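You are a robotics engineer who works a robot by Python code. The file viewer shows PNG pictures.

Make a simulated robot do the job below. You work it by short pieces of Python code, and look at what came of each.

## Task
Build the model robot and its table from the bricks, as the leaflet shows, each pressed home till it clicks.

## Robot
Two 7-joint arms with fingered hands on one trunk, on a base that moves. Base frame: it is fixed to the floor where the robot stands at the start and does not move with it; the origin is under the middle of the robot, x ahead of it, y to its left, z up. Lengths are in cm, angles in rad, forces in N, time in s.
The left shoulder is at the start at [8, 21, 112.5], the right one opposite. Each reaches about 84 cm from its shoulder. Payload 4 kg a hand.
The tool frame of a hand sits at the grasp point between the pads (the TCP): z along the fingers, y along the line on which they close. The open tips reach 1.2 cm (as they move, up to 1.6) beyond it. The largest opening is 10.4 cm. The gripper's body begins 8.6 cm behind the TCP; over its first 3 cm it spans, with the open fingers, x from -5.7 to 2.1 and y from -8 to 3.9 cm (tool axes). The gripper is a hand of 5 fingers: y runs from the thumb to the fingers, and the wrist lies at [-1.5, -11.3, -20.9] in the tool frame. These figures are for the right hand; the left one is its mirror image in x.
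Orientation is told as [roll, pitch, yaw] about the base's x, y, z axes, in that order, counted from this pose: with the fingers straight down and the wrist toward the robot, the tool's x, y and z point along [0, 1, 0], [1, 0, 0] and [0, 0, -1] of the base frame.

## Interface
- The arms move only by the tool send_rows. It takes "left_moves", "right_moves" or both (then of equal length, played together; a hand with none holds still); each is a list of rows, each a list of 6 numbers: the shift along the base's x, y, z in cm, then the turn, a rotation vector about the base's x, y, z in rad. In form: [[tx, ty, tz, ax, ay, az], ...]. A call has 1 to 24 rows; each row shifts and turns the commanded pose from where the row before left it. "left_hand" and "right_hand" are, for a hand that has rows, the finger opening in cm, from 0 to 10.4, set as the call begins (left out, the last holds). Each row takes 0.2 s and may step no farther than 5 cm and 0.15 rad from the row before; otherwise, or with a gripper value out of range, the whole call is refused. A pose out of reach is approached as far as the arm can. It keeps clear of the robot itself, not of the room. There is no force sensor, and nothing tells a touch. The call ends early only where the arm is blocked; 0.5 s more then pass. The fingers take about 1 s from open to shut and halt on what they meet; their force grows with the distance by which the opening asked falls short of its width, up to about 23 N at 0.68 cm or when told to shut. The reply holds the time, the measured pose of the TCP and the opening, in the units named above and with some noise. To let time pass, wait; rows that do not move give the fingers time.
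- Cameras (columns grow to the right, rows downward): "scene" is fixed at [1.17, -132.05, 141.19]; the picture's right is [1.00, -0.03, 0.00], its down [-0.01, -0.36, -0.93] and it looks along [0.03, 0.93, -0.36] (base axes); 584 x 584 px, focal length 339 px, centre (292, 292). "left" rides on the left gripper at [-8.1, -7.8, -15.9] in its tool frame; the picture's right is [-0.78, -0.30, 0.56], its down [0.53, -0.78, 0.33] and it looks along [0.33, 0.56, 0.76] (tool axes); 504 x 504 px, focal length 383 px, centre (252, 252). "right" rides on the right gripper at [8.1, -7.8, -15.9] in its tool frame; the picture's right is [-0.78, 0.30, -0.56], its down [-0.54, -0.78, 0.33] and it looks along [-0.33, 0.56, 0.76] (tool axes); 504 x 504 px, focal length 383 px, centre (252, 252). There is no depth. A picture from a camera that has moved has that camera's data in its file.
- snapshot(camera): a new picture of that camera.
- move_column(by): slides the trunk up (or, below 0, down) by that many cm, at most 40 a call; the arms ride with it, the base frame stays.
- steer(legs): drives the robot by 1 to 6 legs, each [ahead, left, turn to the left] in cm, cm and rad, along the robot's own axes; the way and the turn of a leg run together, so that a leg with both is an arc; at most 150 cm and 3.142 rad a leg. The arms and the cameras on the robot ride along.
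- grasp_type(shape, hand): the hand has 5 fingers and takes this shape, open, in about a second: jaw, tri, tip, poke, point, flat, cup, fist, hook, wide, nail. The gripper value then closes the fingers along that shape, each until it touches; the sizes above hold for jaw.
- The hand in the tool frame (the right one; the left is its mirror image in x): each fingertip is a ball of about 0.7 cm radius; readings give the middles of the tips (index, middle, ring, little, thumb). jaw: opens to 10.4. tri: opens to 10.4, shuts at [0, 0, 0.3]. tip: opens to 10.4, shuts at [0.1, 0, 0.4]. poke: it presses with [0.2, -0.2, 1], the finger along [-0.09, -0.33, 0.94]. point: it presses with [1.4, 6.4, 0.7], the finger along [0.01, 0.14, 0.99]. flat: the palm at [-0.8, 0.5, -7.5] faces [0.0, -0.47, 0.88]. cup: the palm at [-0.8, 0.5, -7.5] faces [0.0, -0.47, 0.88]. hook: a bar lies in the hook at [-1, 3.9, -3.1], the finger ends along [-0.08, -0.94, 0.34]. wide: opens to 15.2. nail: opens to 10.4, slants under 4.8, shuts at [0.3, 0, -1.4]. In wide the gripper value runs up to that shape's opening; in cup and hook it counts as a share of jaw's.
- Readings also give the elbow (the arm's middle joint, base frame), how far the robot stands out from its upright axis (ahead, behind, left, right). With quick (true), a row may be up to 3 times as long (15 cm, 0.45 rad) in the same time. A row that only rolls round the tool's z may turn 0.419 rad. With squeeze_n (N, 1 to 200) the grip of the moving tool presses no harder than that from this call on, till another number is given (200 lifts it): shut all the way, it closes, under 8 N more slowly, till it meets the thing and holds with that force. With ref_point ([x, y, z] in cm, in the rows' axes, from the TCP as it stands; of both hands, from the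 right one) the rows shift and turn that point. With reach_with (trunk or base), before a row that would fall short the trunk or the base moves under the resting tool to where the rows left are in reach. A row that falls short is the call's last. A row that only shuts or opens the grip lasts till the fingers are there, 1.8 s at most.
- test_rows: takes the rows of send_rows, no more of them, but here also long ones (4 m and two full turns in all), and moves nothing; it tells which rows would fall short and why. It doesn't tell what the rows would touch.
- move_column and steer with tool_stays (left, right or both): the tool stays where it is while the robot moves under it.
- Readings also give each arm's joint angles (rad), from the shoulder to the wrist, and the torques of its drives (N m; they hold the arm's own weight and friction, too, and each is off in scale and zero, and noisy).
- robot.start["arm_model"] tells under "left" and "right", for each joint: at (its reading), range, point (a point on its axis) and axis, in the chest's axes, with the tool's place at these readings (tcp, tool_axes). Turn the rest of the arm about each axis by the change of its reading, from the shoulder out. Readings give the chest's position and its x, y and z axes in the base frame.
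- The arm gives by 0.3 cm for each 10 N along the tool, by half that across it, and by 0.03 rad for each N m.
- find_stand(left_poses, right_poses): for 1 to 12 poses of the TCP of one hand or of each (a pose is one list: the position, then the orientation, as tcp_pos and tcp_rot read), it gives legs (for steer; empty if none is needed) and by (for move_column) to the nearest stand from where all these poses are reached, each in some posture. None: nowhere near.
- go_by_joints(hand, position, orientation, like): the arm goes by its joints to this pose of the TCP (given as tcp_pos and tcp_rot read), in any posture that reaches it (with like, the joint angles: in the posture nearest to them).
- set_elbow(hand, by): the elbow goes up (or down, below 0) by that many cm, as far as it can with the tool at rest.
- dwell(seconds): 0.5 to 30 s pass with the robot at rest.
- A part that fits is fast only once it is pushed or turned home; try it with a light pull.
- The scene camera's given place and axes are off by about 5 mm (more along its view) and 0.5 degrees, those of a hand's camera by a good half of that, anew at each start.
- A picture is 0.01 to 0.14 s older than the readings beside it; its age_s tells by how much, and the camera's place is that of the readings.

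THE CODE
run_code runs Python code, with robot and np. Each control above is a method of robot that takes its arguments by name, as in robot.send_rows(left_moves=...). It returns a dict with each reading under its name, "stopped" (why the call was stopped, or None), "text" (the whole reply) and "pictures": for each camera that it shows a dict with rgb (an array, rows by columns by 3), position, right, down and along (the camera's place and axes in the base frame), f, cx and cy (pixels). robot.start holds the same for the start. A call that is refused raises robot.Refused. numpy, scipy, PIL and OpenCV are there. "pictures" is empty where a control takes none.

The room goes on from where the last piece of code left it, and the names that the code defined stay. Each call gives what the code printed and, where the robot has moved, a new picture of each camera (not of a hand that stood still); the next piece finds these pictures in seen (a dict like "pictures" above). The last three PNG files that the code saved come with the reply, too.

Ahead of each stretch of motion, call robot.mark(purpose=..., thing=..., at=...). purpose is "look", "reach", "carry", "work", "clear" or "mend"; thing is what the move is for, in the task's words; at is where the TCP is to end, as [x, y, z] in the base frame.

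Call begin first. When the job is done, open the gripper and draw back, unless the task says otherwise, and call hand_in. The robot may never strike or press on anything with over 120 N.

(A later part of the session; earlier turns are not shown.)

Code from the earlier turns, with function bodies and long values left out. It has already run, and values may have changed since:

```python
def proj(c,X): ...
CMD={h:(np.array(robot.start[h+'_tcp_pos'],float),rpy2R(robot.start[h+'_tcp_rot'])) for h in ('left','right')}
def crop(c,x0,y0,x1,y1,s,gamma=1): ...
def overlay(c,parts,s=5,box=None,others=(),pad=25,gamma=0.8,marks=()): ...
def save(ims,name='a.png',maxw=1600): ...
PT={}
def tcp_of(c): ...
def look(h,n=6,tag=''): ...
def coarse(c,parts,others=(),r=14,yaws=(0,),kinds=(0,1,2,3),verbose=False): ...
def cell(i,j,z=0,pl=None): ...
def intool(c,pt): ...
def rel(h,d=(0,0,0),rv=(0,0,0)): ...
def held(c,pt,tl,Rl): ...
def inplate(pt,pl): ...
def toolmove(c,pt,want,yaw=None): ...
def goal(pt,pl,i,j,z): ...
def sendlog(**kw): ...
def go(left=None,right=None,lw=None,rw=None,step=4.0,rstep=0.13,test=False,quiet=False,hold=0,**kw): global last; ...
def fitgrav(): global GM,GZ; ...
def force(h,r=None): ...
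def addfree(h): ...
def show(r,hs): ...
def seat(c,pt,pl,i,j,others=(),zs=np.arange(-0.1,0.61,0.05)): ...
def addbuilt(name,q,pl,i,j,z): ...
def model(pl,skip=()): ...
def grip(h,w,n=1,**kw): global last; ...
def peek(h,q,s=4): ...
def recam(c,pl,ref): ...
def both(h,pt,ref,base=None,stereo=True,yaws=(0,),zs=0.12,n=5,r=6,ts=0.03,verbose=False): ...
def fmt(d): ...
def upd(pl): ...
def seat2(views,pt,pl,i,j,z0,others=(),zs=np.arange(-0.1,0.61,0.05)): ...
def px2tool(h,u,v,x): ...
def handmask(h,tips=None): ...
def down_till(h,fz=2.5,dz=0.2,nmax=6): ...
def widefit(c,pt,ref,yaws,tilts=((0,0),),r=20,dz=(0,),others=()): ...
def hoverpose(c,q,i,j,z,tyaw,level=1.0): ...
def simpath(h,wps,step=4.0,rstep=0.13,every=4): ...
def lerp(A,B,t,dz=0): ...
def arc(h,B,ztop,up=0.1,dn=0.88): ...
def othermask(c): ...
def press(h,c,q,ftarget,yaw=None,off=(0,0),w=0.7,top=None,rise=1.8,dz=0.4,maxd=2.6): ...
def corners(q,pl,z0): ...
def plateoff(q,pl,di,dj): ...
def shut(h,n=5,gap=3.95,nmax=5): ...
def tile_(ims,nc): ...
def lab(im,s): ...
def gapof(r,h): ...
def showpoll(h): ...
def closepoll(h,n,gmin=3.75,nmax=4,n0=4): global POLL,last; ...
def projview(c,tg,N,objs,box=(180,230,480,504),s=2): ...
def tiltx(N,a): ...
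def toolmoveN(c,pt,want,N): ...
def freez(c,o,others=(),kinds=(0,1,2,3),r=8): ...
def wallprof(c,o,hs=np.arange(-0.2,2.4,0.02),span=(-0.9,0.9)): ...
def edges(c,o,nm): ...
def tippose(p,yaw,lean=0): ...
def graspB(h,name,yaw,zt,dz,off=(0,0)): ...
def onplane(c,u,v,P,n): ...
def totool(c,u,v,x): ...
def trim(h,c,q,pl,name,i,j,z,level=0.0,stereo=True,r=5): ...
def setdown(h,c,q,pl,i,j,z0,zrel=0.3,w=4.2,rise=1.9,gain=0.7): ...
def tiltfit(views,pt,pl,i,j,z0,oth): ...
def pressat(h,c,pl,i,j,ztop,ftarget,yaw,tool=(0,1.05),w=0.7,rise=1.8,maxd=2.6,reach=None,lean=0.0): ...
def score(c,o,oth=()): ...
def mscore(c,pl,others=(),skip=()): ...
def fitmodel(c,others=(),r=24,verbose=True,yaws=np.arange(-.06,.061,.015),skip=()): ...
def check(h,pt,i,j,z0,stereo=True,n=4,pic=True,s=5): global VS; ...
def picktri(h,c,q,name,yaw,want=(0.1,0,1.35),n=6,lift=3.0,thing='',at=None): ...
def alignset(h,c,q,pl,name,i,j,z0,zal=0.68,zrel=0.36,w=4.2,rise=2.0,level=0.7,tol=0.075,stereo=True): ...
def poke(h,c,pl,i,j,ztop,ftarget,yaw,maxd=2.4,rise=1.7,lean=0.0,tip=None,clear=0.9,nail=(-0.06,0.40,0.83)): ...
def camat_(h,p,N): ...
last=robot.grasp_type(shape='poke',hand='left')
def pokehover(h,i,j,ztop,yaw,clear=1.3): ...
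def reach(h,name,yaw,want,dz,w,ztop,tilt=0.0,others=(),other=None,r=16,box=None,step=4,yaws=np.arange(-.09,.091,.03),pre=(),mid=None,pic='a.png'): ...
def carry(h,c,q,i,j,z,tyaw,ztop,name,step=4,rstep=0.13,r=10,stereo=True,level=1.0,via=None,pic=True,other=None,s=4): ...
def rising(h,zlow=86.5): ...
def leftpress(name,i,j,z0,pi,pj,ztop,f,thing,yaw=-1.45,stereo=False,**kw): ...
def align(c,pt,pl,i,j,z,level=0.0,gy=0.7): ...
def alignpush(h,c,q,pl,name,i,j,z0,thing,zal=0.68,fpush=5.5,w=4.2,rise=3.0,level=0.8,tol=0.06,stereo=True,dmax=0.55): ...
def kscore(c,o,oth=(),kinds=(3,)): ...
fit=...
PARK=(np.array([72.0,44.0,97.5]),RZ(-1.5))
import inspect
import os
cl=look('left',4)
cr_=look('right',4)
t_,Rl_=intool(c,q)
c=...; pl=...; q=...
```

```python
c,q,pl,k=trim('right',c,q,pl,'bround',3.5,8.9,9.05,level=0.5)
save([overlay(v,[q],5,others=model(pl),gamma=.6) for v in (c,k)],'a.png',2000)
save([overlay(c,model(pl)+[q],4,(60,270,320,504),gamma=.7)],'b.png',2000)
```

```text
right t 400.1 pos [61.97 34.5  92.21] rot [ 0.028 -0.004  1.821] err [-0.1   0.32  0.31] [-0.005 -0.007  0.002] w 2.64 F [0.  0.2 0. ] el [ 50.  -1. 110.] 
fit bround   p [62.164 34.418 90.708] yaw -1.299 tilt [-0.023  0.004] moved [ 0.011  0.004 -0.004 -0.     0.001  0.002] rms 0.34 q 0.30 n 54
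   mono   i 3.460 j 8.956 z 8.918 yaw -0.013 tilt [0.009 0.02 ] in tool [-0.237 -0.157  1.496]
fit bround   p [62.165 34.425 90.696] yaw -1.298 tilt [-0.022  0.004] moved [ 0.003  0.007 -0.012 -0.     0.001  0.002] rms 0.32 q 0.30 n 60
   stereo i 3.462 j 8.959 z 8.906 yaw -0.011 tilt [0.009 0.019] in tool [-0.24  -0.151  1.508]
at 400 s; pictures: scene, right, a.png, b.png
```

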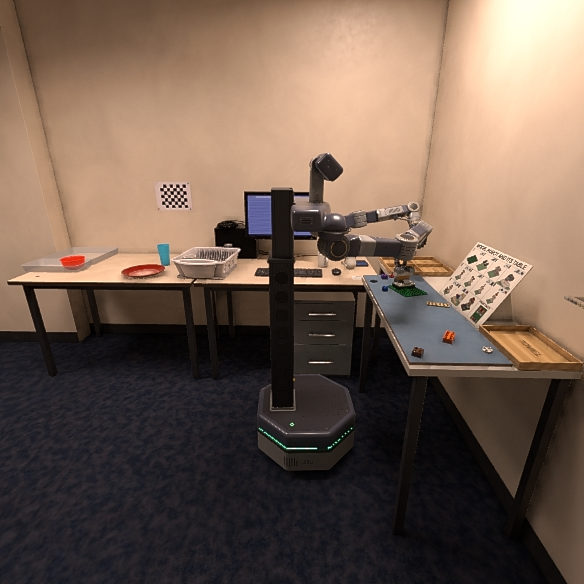

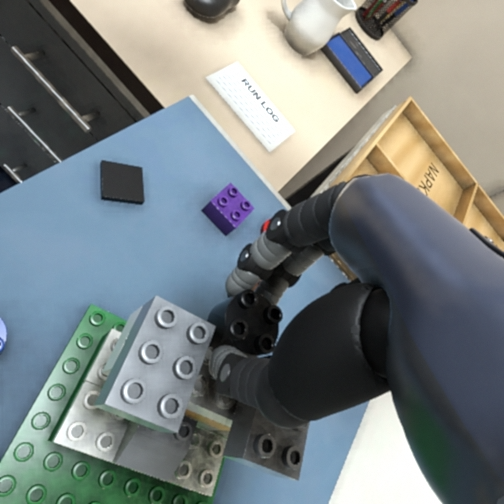

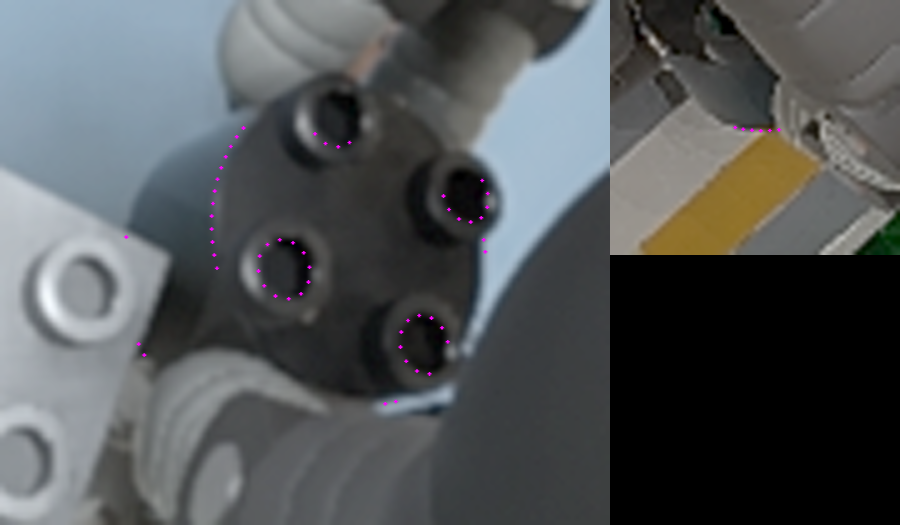

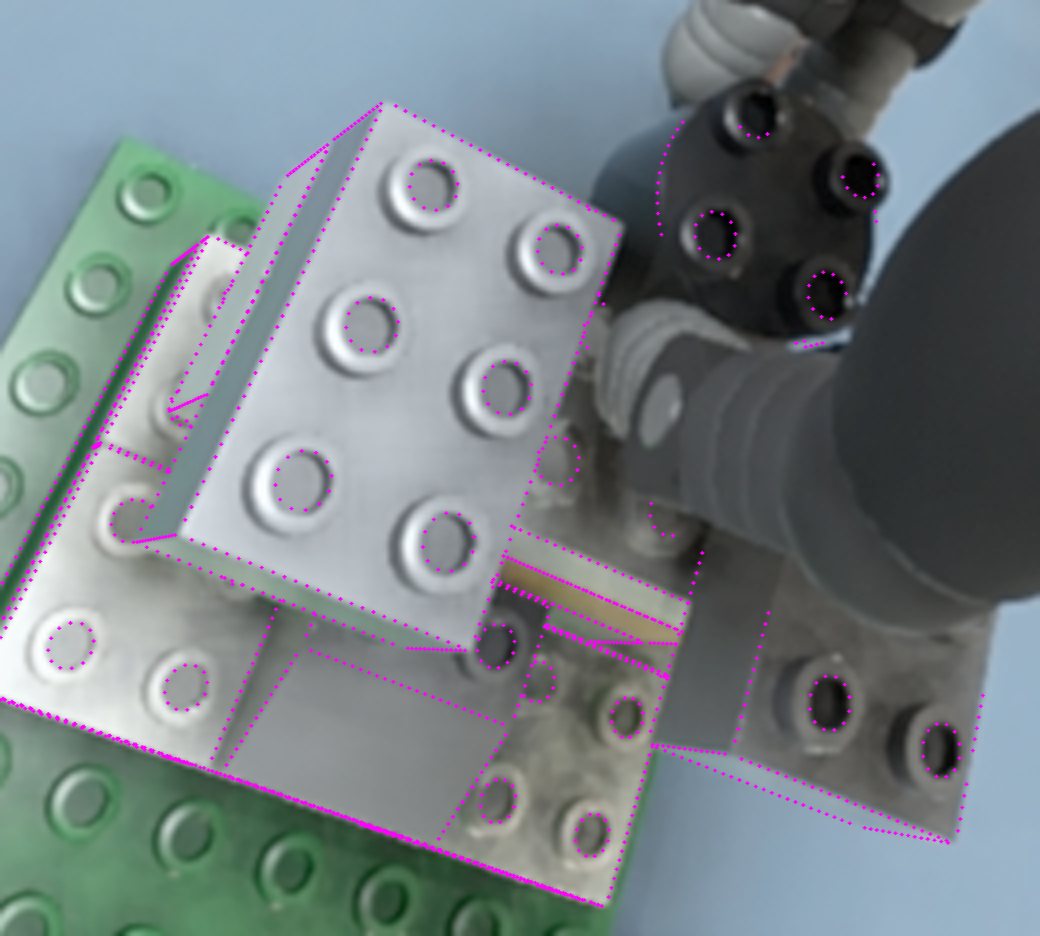

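```python
ref=intool(c,q)
go(right=[align(c,q,pl,3.51,8.75,9.02),align(c,q,pl,3.51,7.52,9.02)],step=0.45,hold=1);print(np.array(last['right_fingertips'])[[0,1,4]].tolist())
c,q,pl,k=both('right',PT['bround'],ref,zs=0.1,ts=0.03,r=5,n=4);upd(pl);print(pl.p,pl.yaw)
save([overlay(c,model(pl)+[q],4,(60,270,320,504),gamma=.7),overlay(k,[q],5,others=model(pl),gamma=.6)],'a.png',2000)
```

```text
right t 401.6 pos [62.59 32.17 92.2 ] rot [ 0.027 -0.005  1.83 ] err [-0.2   0.18  0.18] [-0.003 -0.008  0.003] w 2.65 F [ 0.6  0.6 -0.2] el [ 50.  -3. 110.] 
[[0.9, 1.8, 0.34], [-0.86, 2.04, 0.22], [-0.03, -2.11, 0.31]]
fit bround   p [62.877 32.019 90.89 ] yaw -1.286 tilt [-0.021  0.007] moved [-0.019 -0.022 -0.005 -0.001  0.001  0.004] rms 0.32 q 0.28 n 56
   mono   i 3.511 j 7.503 z 8.916 yaw -0.005 tilt [0.012 0.017] in tool [-0.263 -0.142  1.512]
fit bround   p [62.88  32.03  90.868] yaw -1.283 tilt [-0.02   0.007] moved [ 0.005  0.012 -0.021 -0.001  0.001  0.003] rms 0.28 q 0.33 n 71
   stereo i 3.514 j 7.509 z 8.894 yaw -0.002 tilt [0.012 0.016] in tool [-0.269 -0.132  1.534]
[64.239 27.405 81.377] 1.8606565172757485
at 402 s; pictures: scene, right, a.png
```

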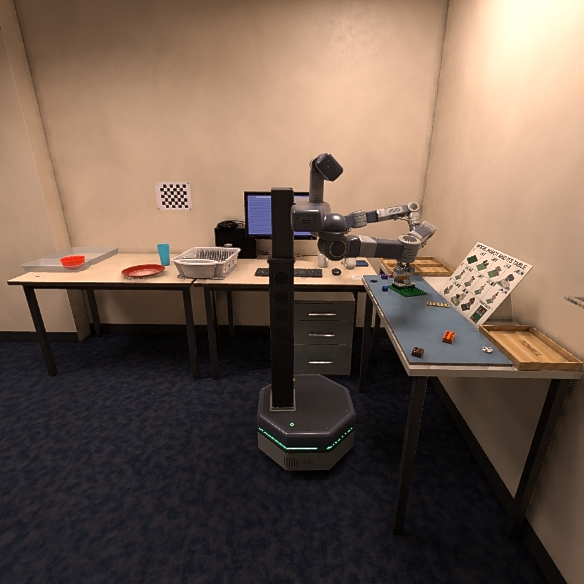

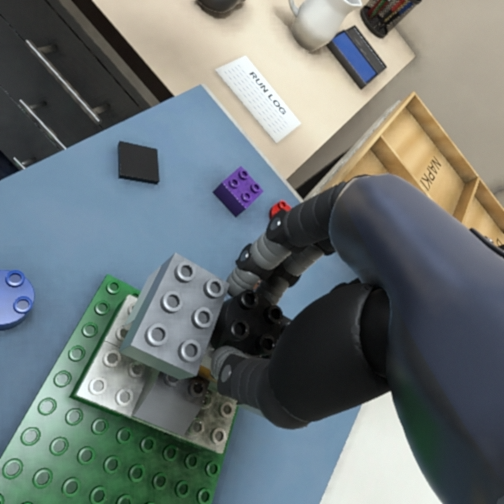

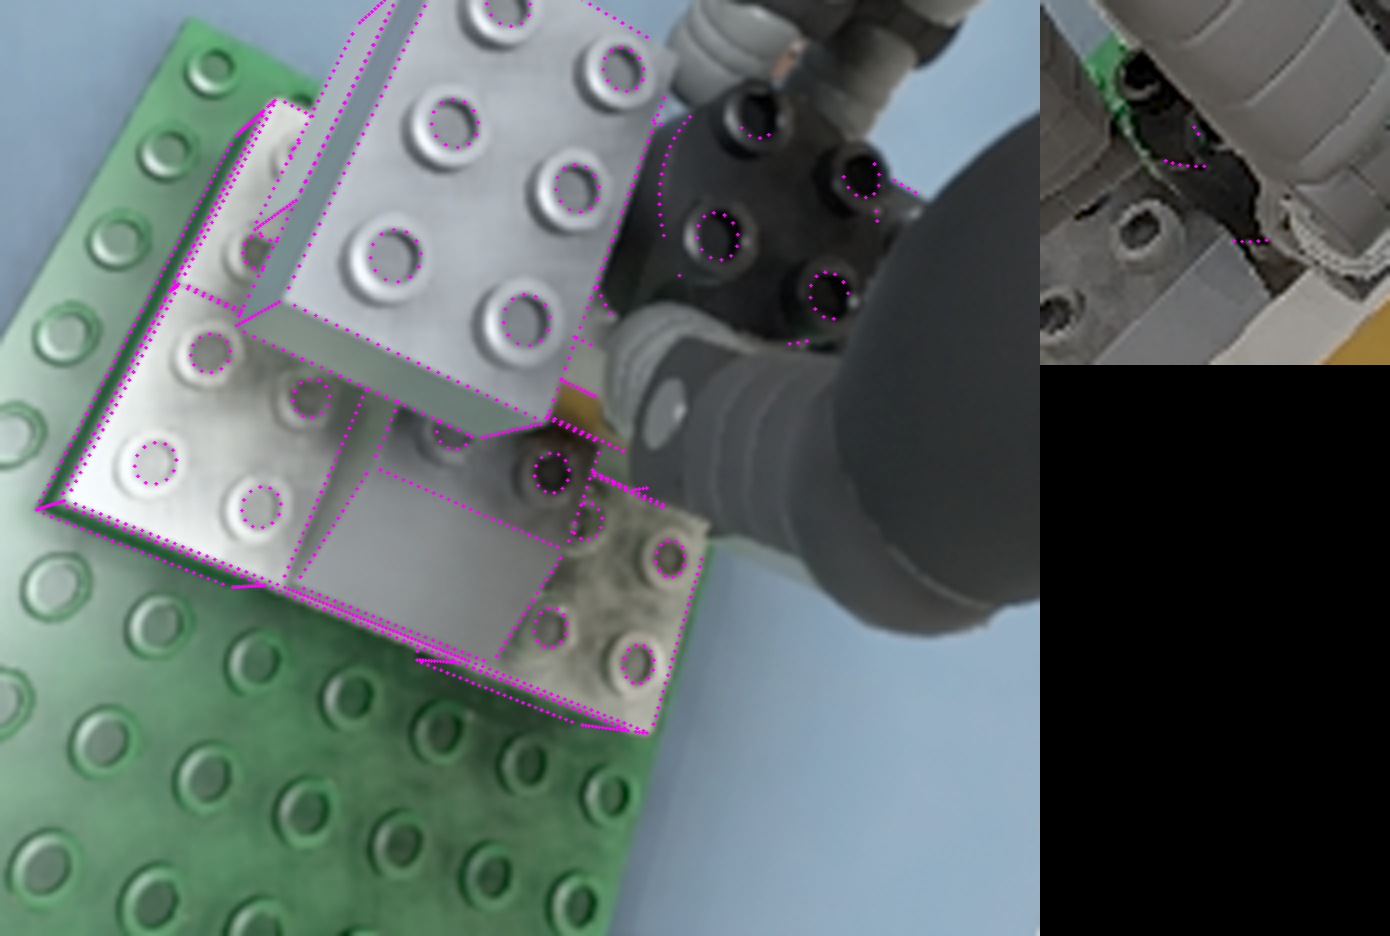

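```python
h='right';name='bround';i,j,z0=3.5,7.5,8.32;d=inplate(q,pl)
PT[name].R=q.R.copy();W=align(c,q,pl,d['i']+.5*(i-d['i']),d['j']+.5*(j-d['j']),z0+0.15,gy=0)
robot.mark(purpose='work',thing='black round brick (neck)',at=[float(v) for v in W[0]])
go(right=[W],step=0.3)
if force(h)[2]<3: go(right=[rel(h,(0,0,-0.2))])
print(np.array(last['right_fingertips'])[[0,1,4]].tolist())
robot.mark(purpose='clear',thing='black round brick (neck)',at=[float(v) for v in CMD[h][0]+[0,0,2.8]])
go(right=[rel(h,(0,0,0.15))],rw=3.9,hold=1);go(right=[rel(h,(0,0,2.6))],step=1.2)
c,q,pl,z=check(h,PT[name],i,j,z0,stereo=True)
```

```text
right t 402.2 pos [62.67 32.26 91.85] rot [ 0.028 -0.005  1.83 ] err [-0.11  0.28  0.26] [-0.003 -0.007  0.003] w 2.65 F [-0.4 -1.6  3.6] el [ 50.  -3. 110.] 
[[0.9, 1.8, 0.34], [-0.86, 2.04, 0.22], [-0.03, -2.11, 0.31]]
right t 403.1 pos [62.72 32.3  91.88] rot [ 0.028 -0.005  1.83 ] err [-0.06  0.32  0.14] [-0.003 -0.007  0.003] w 3.59 F [-0.   0.1 -0.1] el [ 50.  -2. 110.] 
right t 404.2 pos [62.74 32.21 94.61] rot [ 0.028 -0.005  1.83 ] err [-0.04  0.23  0.27] [-0.003 -0.007  0.003] w 3.6 F [ 0.5 -0.2 -0.7] el [ 49.  -3. 112.] 
   base(left) [64.3  27.77 81.27] yaw 1.861 score 0.45
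   base(right) [64.36 27.74 81.25] yaw 1.861 score 0.35
fit bround   p [62.98  32.349 90.528] yaw -1.280 tilt [-0.006 -0.007] moved [ 0.003  0.011 -0.004  0.006 -0.004  0.   ] rms 0.31 q 0.32 n 144
    i 3.511 j 7.512 z 8.676 yaw 0.000 tilt [-0.005  0.006] 
    corners {'i2.5 j8.5': 0.35, 'i4.5 j8.5': 0.37, 'i2.5 j6.5': 0.34, 'i4.5 j6.5': 0.36}
at 404 s; pictures: scene, right, a.png
```

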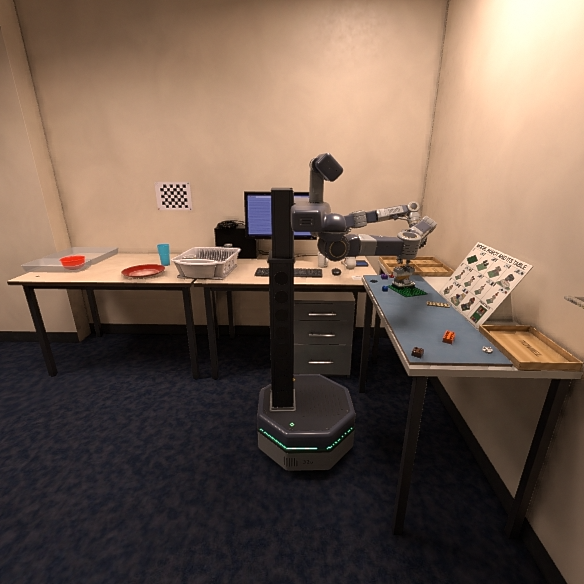

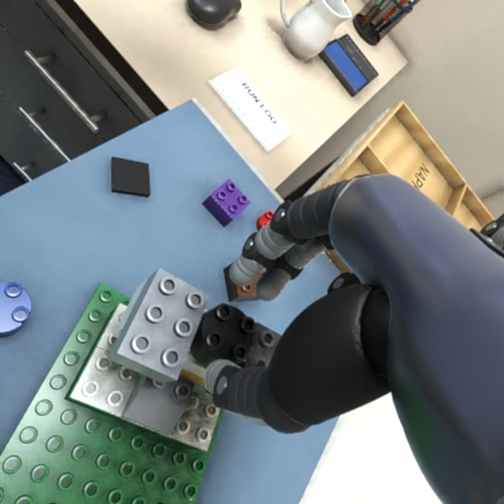

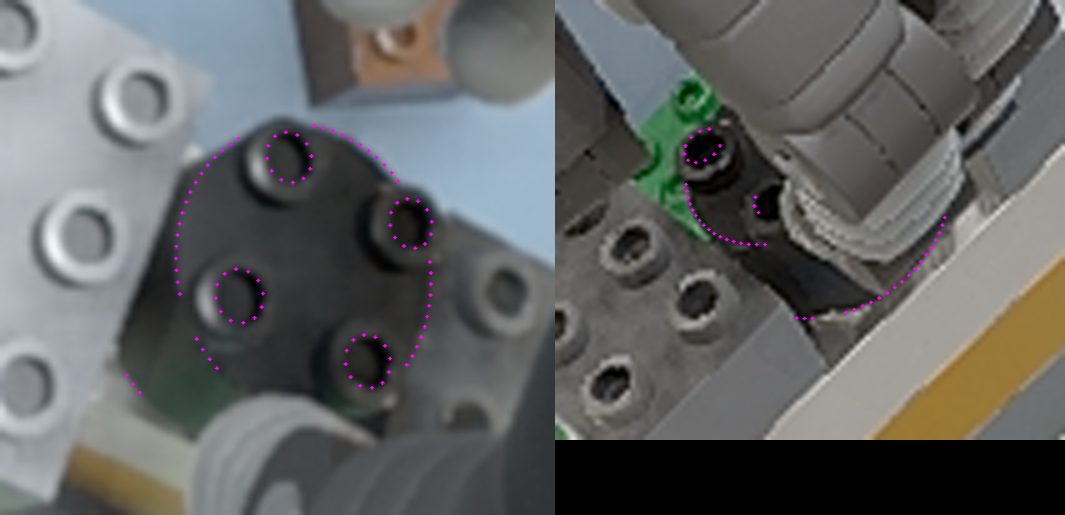

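```python
H=pokehover('left',3.5,7.5,10.24+0.35,-1.45)
robot.mark(purpose='reach',thing='white round plate',at=[70.7,-33.1,82.6])
Lc=CMD['left']
cr,qr=reach('right','wround',-0.38,(0.0,0,1.3),3.2,3.9,95.5,pre=[rel('right',(0.3,-1.5,1.2))],other=[Lc,Lc,(H[0]+[2,2.5,1.3],H[1]),H],pic='b.png',yaws=np.arange(-.15,.151,.05))
print(np.array(last['right_fingertips'])[[0,1,4]].tolist())
c,q,pl,z=leftpress('bround',3.5,7.5,8.32,3.5,7.5,10.24+0.35,18,'black round brick (neck)')
```

```text
left t 409.8 pos [63.24 33.03 94.62] rot [-0.003  0.    -1.456] err [ 0.04  0.23 -0.28] [-0.     0.003 -0.006] w 0.01 F [0.3 0.1 0.7] el [ 38.  60. 110.] 
right t 409.8 pos [ 70.5  -33.04  85.84] rot [-0.009  0.006 -0.381] err [-0.3   0.35  0.31] [-0.006  0.009 -0.001] w 3.6 F [ 0.2  0.  -0.6] el [ 30. -35. 112.] 
fit wround   p [ 70.972 -32.735  81.301] yaw -1.716 tilt [0. 0.] moved [ 0.005 -0.044  0.022] rms 0.33 q 0.42 n 116
   in tool [0.553 0.171 4.515]
[[0.83, 2.64, 0.42], [-0.74, 2.53, 0.42], [0.06, -2.76, 0.41]]
   base(left) [64.33 27.82 81.19] yaw 1.861 score 0.47
   tip [-0.11, 0.1, 0.3]
    (0.55, 93.43, [1.7, 0.1, 6.9], [-0.23, -0.19, 0.21])
    (1.18, 93.04, [1.0, -1.4, 18.2], [-0.25, -0.34, 0.14])
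left t 413.6 pos [62.76 32.53 94.86] rot [ 0.003 -0.001 -1.447] err [-0.09  0.06 -0.11] [-0.003 -0.001 -0.002] w 0.01 F [0.2 0.2 0.7] el [ 38.  60. 110.] 
   base(left) [64.23 27.63 81.19] yaw 1.860 score 0.46
fit bround   p [62.822 32.246 90.323] yaw -1.282 tilt [-0.045  0.004] moved [-0.001  0.002 -0.05   0.031  0.028  0.001] rms 0.34 q 0.36 n 88
    i 3.479 j 7.546 z 8.505 yaw 0.000 tilt [0.023 0.042] 
    corners {'i2.5 j8.5': 0.08, 'i4.5 j8.5': 0.22, 'i2.5 j6.5': 0.15, 'i4.5 j6.5': 0.29}
at 414 s; pictures: scene, right, left, b.png, a.png
```

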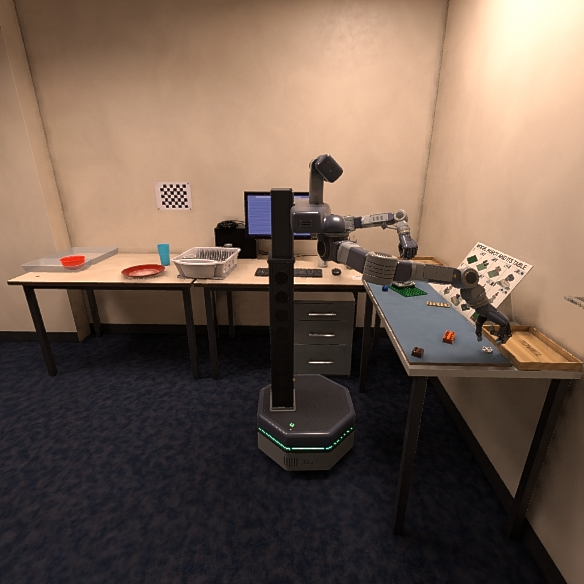

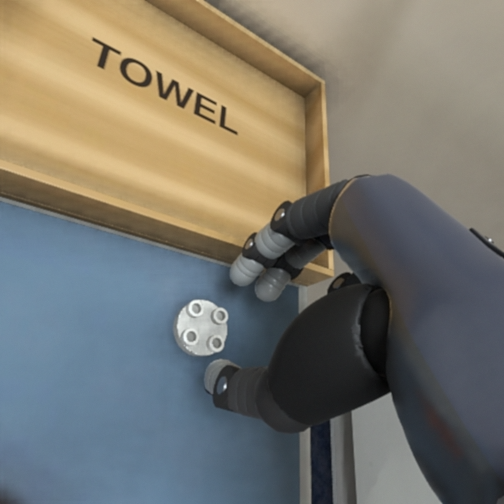

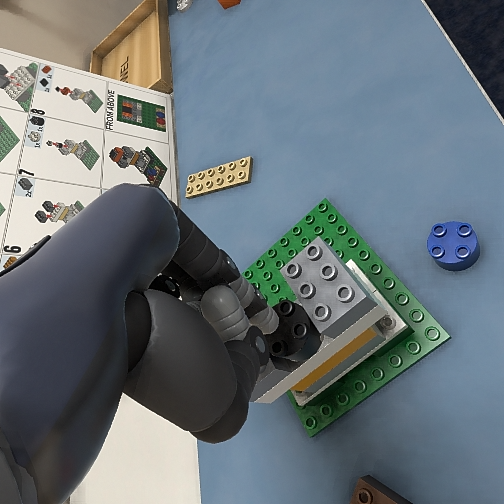

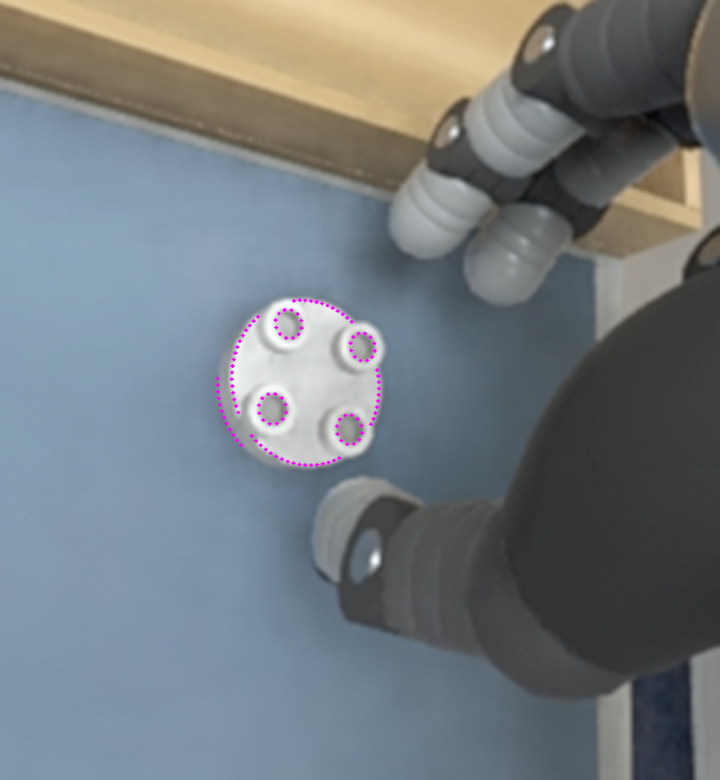

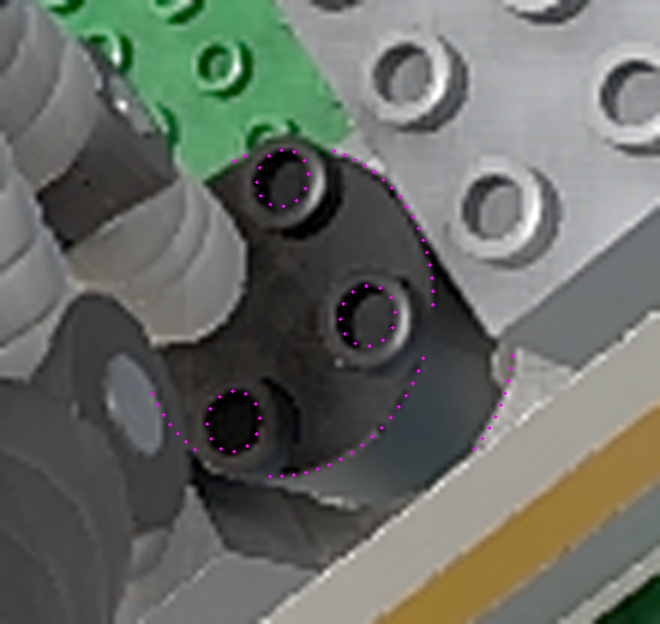

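```python
cl=look('left',10);g=goal(PT['bround'],PT['plate'],3.5,7.5,8.32);pl=fitmodel(cl,[g]);oth=model(pl)
ims=[]
for dz in (0,0.1,0.2,0.35):
    o=goal(PT['bround'],pl,3.5,7.5,8.32+dz);print(dz,round(score(cl,o,oth),3))
    if dz in(0,0.2): ims.append(overlay(cl,oth+[o],9,(250,285,345,375),gamma=.55))
save(ims,'a.png',2000)
save([crop(cl,250,285,345,375,10,.5)],'b.png',2000)
o=goal(PT['bround'],pl,3.5,7.5,8.32+.1);fit(cl,o,oth,dof='xyzw',prior={'x':.02,'y':.02},rngs=(2,1.5,1.2,1.2));print(fmt(inplate(o,pl)))
o=goal(PT['bround'],pl,3.5,7.5,8.32+.1);fit(cl,o,oth,dof='xyzw',rngs=(2,1.5,1.2,1.2));print(fmt(inplate(o,pl)))
```

```text
base(left) [64.23 27.63 81.19] yaw 1.860 score 0.46
0 0.265
0.1 0.127
0.2 0.112
0.35 0.134
fit bround   p [62.875 32.185 90.079] yaw -1.274 tilt [ 0.002 -0.006] moved [-0.     0.001 -0.159  0.008] rms 0.38 q 0.28 n 78
i 3.500 j 7.500 z 8.261 yaw 0.008 tilt [ 0. -0.]
fit bround   p [62.654 32.325 90.482] yaw -1.277 tilt [ 0.002 -0.006] moved [-0.221  0.14   0.245  0.005] rms 0.34 q 0.34 n 90
i 3.392 j 7.624 z 8.663 yaw 0.005 tilt [ 0. -0.]
at 414 s; pictures: a.png, b.png
```

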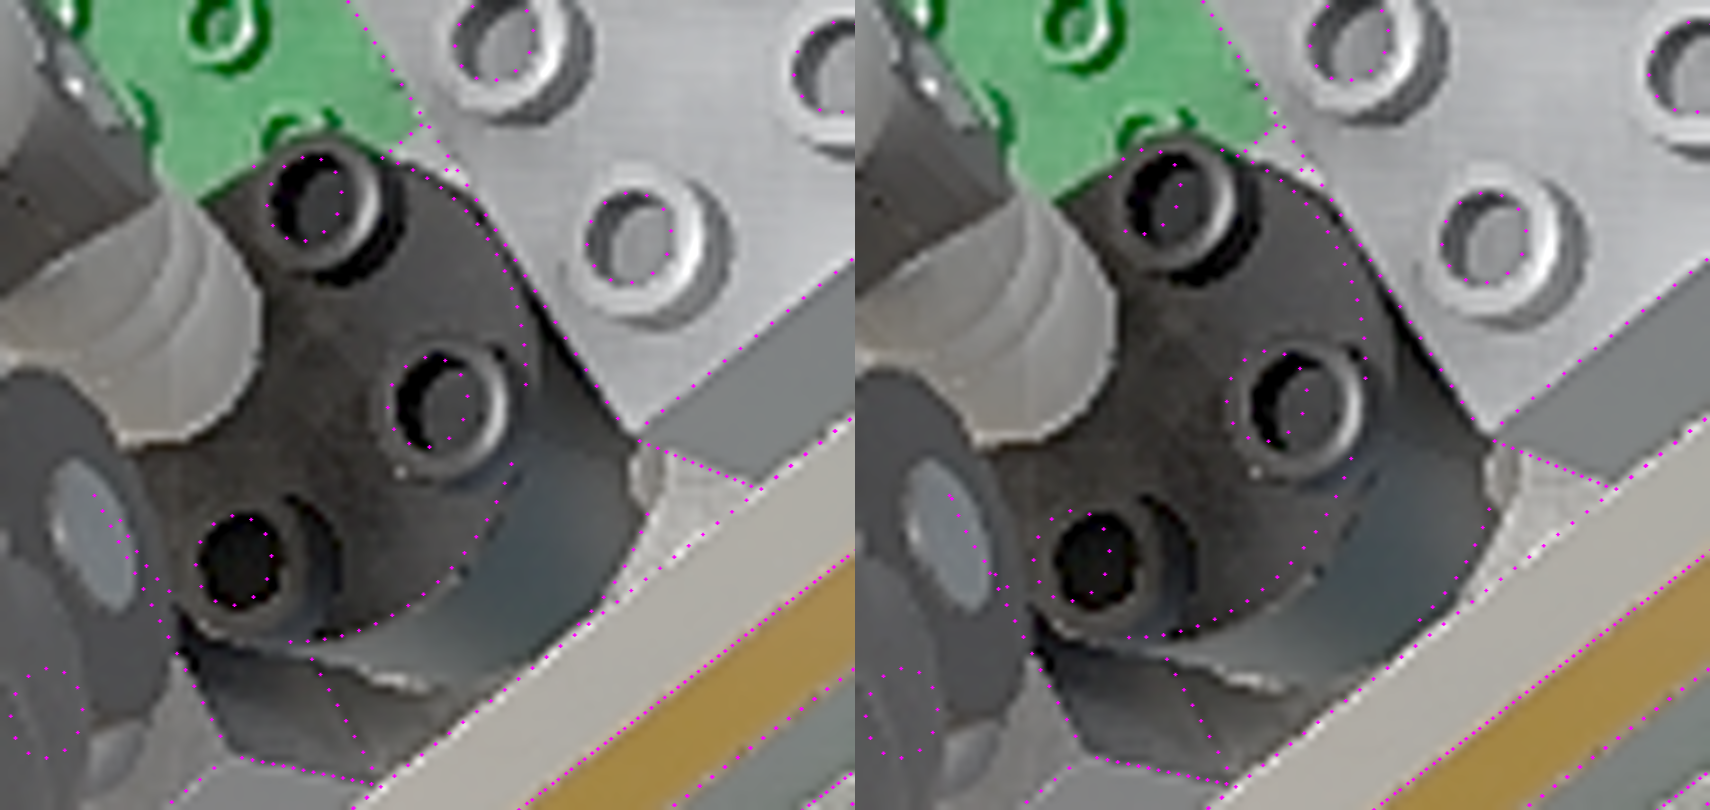

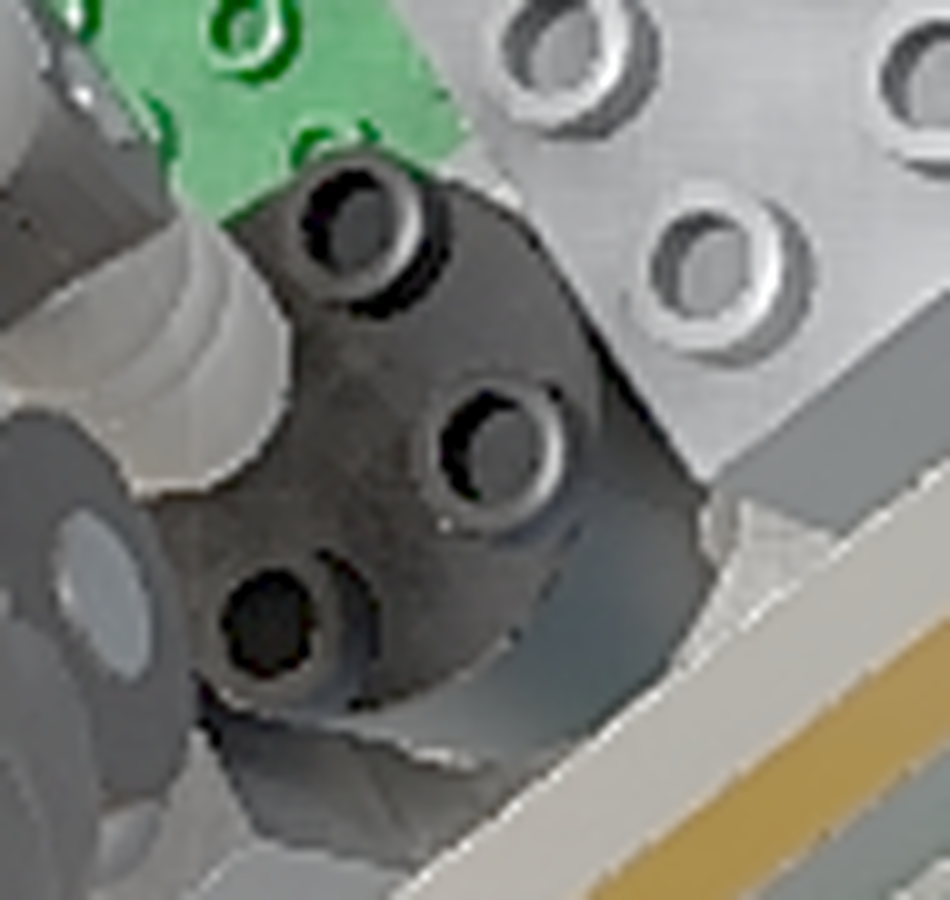

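```python
addbuilt('bround',g,pl,3.5,7.5,8.32)
def bp(c,u,v,z):
    d=np.array(c['along'])+np.array(c['right'])*(u-c['cx'])/c['f']+np.array(c['down'])*(v-c['cy'])/c['f'];p=np.array(c['position']);return p+d*(z-p[2])/d[2]
cr=look('right',6);qr=PT['wround'].copy();coarse(cr,qr,(),8,np.arange(-.1,.11,.05));fit(cr,qr,(),dof='xyw',rngs=(2,1.5,1.2,1.2));print(intool(cr,qr))
save([crop(cr,0,130,360,440,4,.8)],'a.png',2000)
for u,v in ((0,195),(100,223),(200,254),(303,286)): print('bottom',bp(cr,u,v,81.0).round(2))
for u,v in ((0,168),(100,201),(200,234),(333,277)): print('top',bp(cr,u,v,84.0).round(2),bp(cr,u,v,84.3).round(2))
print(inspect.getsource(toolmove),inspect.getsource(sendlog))
```

```text
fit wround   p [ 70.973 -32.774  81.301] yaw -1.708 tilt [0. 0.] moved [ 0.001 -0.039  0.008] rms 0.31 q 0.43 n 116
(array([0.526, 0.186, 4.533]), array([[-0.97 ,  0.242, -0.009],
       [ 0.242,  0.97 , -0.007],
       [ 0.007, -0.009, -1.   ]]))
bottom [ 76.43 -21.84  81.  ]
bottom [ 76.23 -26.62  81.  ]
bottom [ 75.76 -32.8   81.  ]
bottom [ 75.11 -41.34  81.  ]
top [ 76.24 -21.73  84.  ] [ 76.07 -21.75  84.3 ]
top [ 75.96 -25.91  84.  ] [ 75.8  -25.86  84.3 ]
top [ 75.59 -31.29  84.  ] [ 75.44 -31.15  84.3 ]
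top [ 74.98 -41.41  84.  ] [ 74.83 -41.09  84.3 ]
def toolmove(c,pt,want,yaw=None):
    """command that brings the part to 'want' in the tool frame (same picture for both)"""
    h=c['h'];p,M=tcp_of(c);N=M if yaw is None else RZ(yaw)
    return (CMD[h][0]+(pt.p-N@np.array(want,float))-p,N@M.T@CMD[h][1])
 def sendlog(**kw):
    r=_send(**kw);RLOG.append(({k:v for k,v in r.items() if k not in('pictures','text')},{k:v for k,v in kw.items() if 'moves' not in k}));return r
at 414 s; pictures: a.png
```

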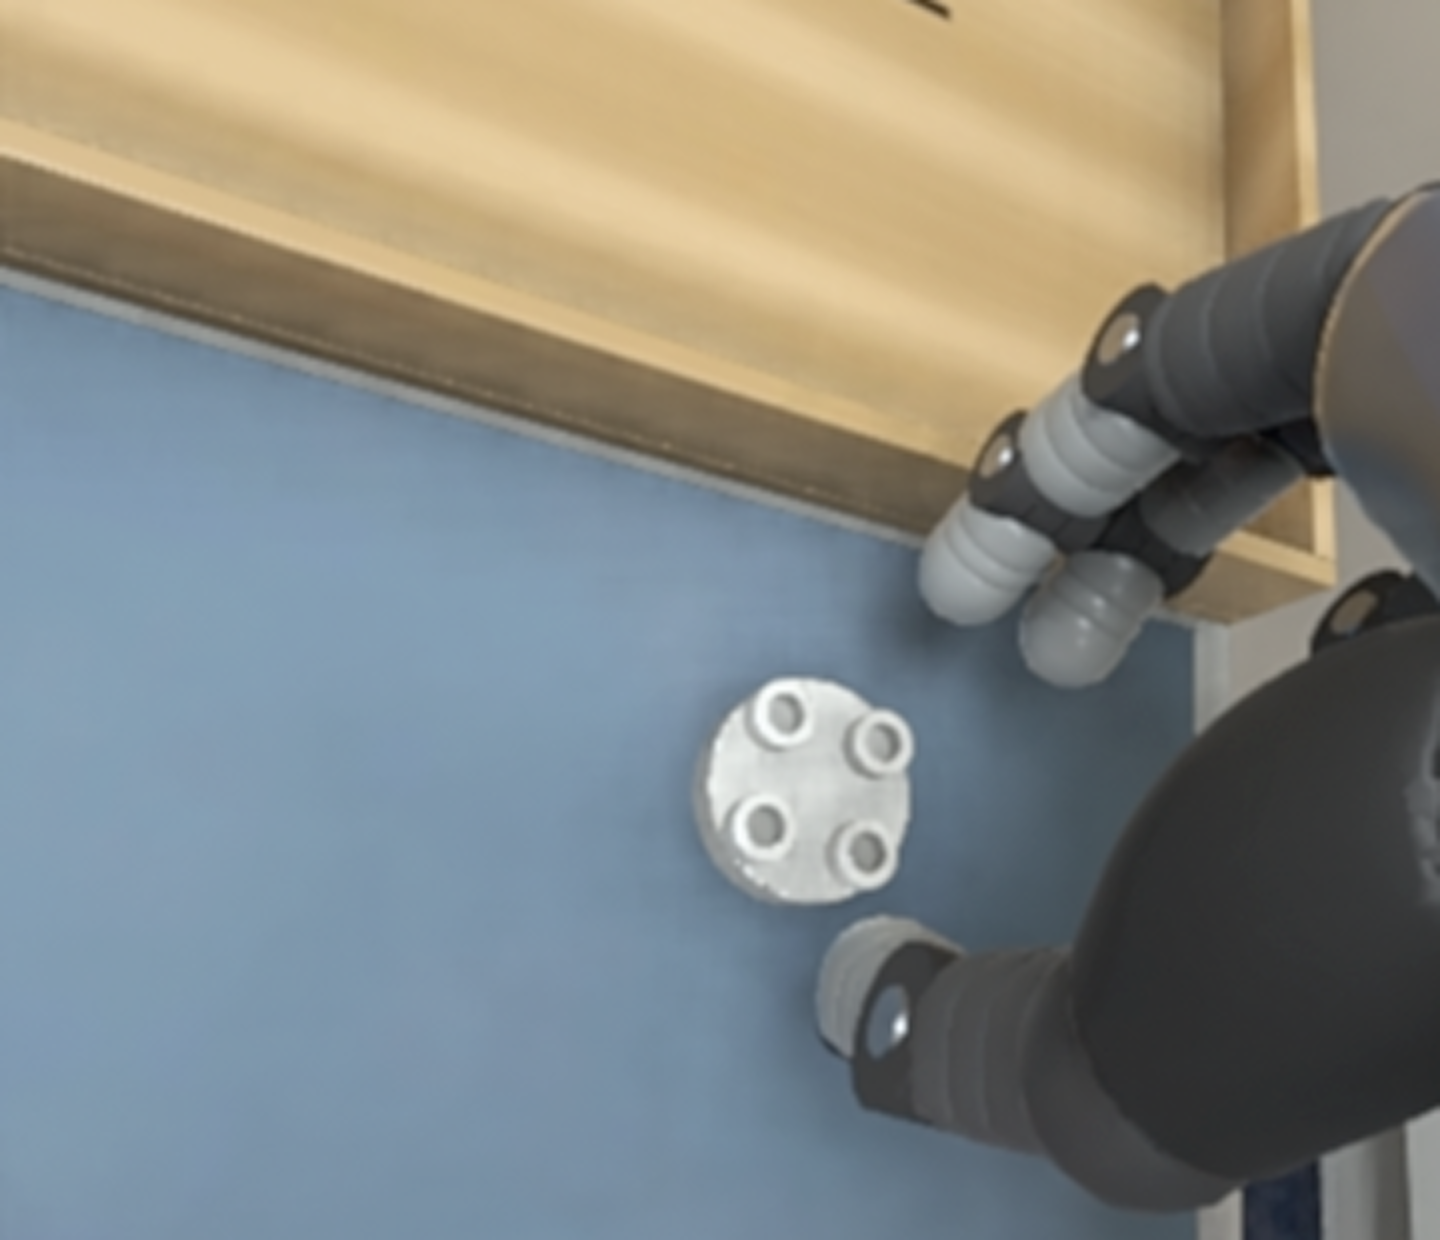

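```python
p_,M_=tcp_of(cr)
def onplane(c,u,v,xt):
    p_,M_=tcp_of(c);d=M_.T@(np.array(c['along'])+np.array(c['right'])*(u-c['cx'])/c['f']+np.array(c['down'])*(v-c['cy'])/c['f']);p=M_.T@(np.array(c['position'])-p_);return p+d*(xt-p[0])/d[0]
for n_,u,v,xt in (('tip i',972,570,.83),('DIP disc',998,458,1.6),('PIP disc',1122,338,1.7),('tip m',1075,632,-.74),('DIP m centre',1150,545,-.8),('PIP m',1320,420,-.85),('thumb IP disc',886,1022,1.0)):
    print(n_,onplane(cr,u/4,130+v/4,xt).round(2))
for t in np.array(last['right_fingertips'])[[0,1,4]]: print((proj(cr,p_+M_@t)-[0,130])*4)
```

```text
tip i [0.83 2.66 0.68]
DIP disc [ 1.6   3.51 -0.57]
PIP disc [ 1.7   4.21 -3.01]
tip m [-0.74  2.5   0.29]
DIP m centre [-0.8   3.59 -0.81]
PIP m [-0.85  4.44 -3.73]
thumb IP disc [ 1.   -3.81 -1.79]
[982.084 565.686]
[1070.113  632.523]
[888.553 979.676]
at 414 s; pictures: none, as the robot has not moved
```

```python
h='right';yw=-0.42
robot.mark(purpose='reach',thing='white round plate',at=[70.97,-32.8,82.55])
addfree(h)
W=toolmove(cr,qr,(-0.05,0.0,1.3),yw)
go(right=[(W[0]+[0,0,1.7],W[1]),W],step=0.8,rw=3.5);print(np.array(last['right_fingertips'])[[0,1,4]].tolist())
cr=look('right',5);qr=qr.copy();coarse(cr,qr,(),8,np.arange(-.1,.11,.05));fit(cr,qr,(),dof='xyw',rngs=(2,1.5,1.2,1.2));print(intool(cr,qr)[0])
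save([overlay(cr,[qr],5,(150,190,350,420),gamma=.8)],'a.png',2000)
```

```text
right t 415.3 pos [ 71.04 -32.66  82.52] rot [ 0.005 -0.003 -0.42 ] err [-0.1   0.29  0.23] [-0.002  0.005 -0.002] w 3.31 F [ 1.1 -0.6 -1.5] el [ 31. -34. 110.] 
[[0.83, 2.48, 0.35], [-0.83, 2.41, 0.43], [-0.04, -2.63, 0.43]]
fit wround   p [ 71.031 -32.629  81.301] yaw -1.707 tilt [0. 0.] moved [ 0.02  -0.032  0.002] rms 0.37 q 0.34 n 115
[-0.043 -0.018  1.28 ]
at 415 s; pictures: scene, right, a.png
```

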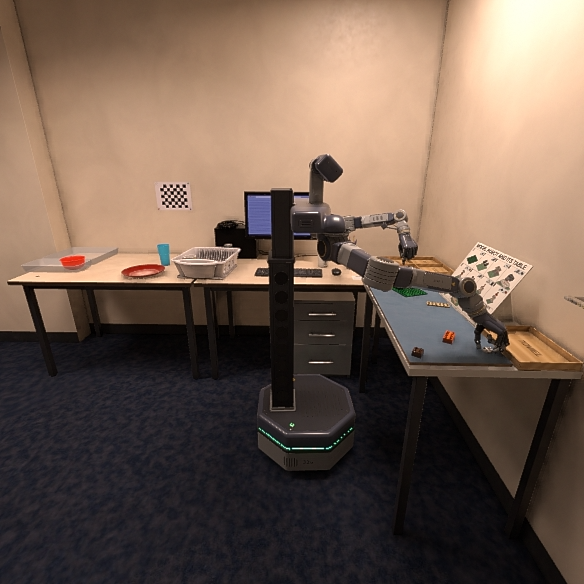

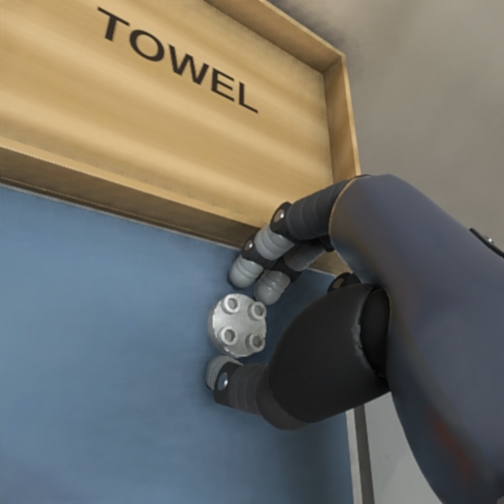

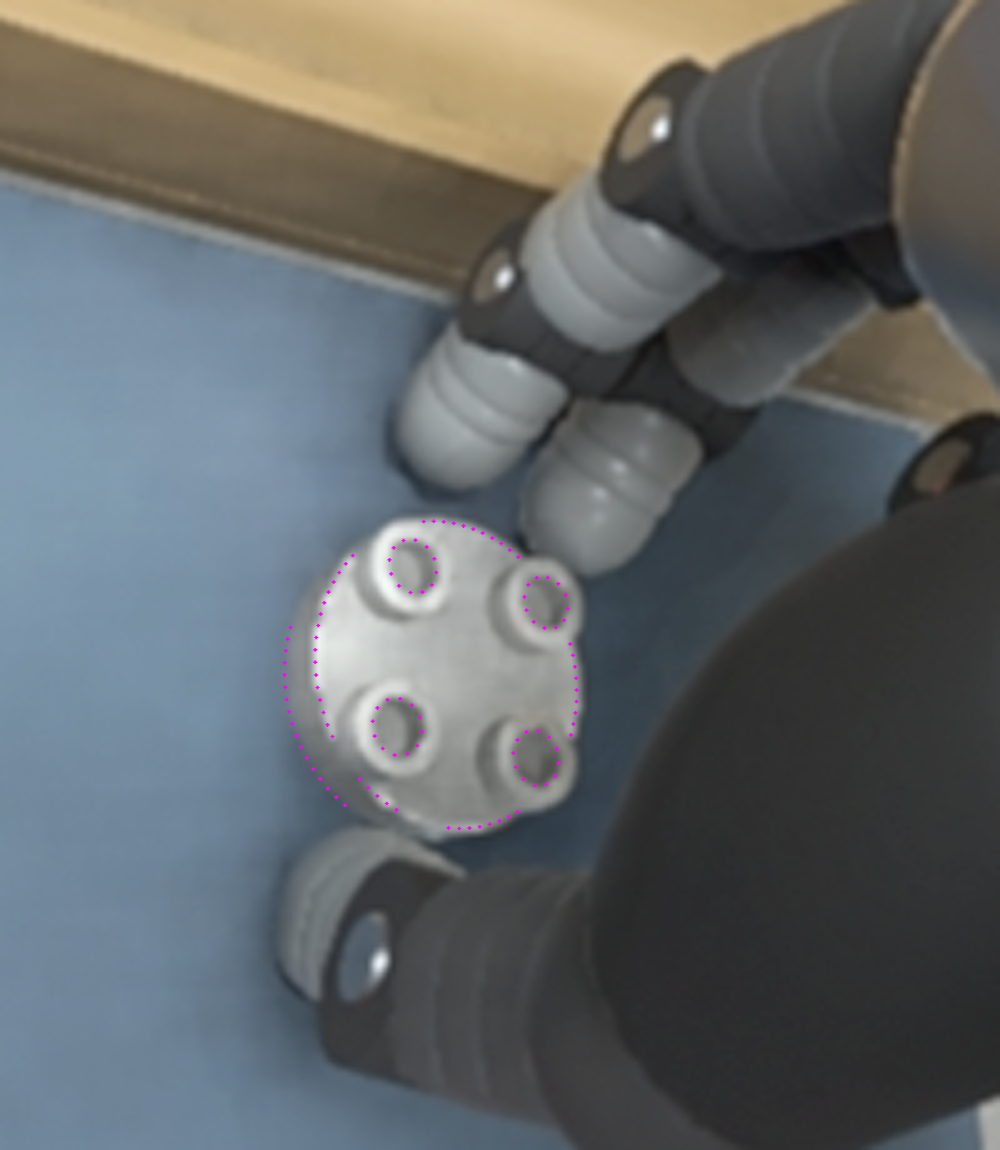

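```python
for k_ in range(3):
    go(right=[rel(h,(0,0,-0.12))]);print(np.array(last['right_fingertips'])[[0,1,4]].tolist())
    if force(h)[2]>0.8: break
cr=look('right',5);qr=qr.copy();fit(cr,qr,(),dof='xyw',rngs=(2,1.5,1.2,1.2));print(intool(cr,qr)[0])
```

```text
right t 415.6 pos [ 71.07 -32.6   82.54] rot [ 0.005 -0.002 -0.42 ] err [-0.07  0.35  0.37] [-0.002  0.006 -0.002] w 3.31 F [-0.9 -0.   0.9] el [ 31. -34. 110.] 
[[0.83, 2.48, 0.35], [-0.83, 2.41, 0.43], [-0.04, -2.63, 0.43]]
fit wround   p [ 71.033 -32.675  81.301] yaw -1.708 tilt [0. 0.] moved [ 0.003 -0.045 -0.002] rms 0.35 q 0.36 n 119
[-0.039 -0.016  1.216]
at 416 s; pictures: scene
```

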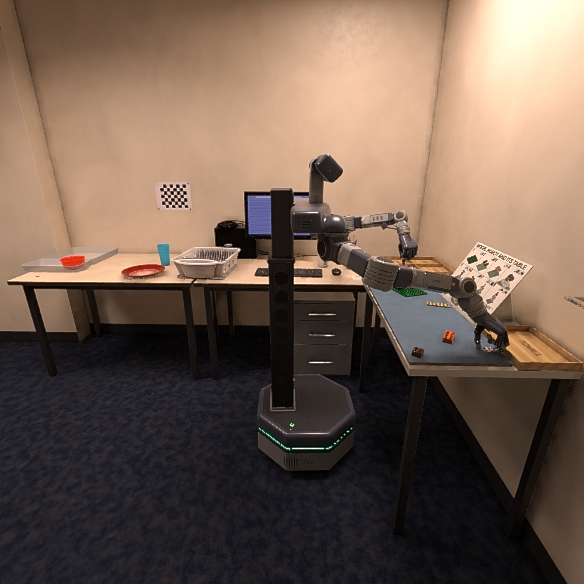

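```python
grip(h,0,squeeze_n=3)
cr=look('right',4);q2=qr.copy();coarse(cr,q2,(),8,np.arange(-.2,.21,.05));fit(cr,q2,(),dof='xyzuvw',prior={'z':.1,'u':.1,'v':.1},rngs=(2,1.5,1.2,1.2));print(intool(cr,q2)[0])
save([overlay(cr,[q2],5,(170,230,330,410),gamma=.8)],'a.png',2000)
```

```text
right t 416.5 pos [ 71.07 -32.59  82.57] rot [ 0.005 -0.002 -0.42 ] err [-0.07  0.36  0.4 ] [-0.002  0.006 -0.002] w 2.42 F [0.1 0.3 0.7] el [ 31. -34. 110.] 
   tips [[0.88, 1.85, 0.38], [-0.75, 1.93, 0.48], [0.02, -2.1, 0.29]]
fit wround   p [ 70.827 -32.599  81.306] yaw -1.748 tilt [0.007 0.029] moved [ 0.008 -0.032  0.004 -0.029  0.008  0.01 ] rms 0.28 q 0.42 n 79
[-0.065 -0.236  1.25 ]
at 417 s; pictures: scene, right, a.png
```

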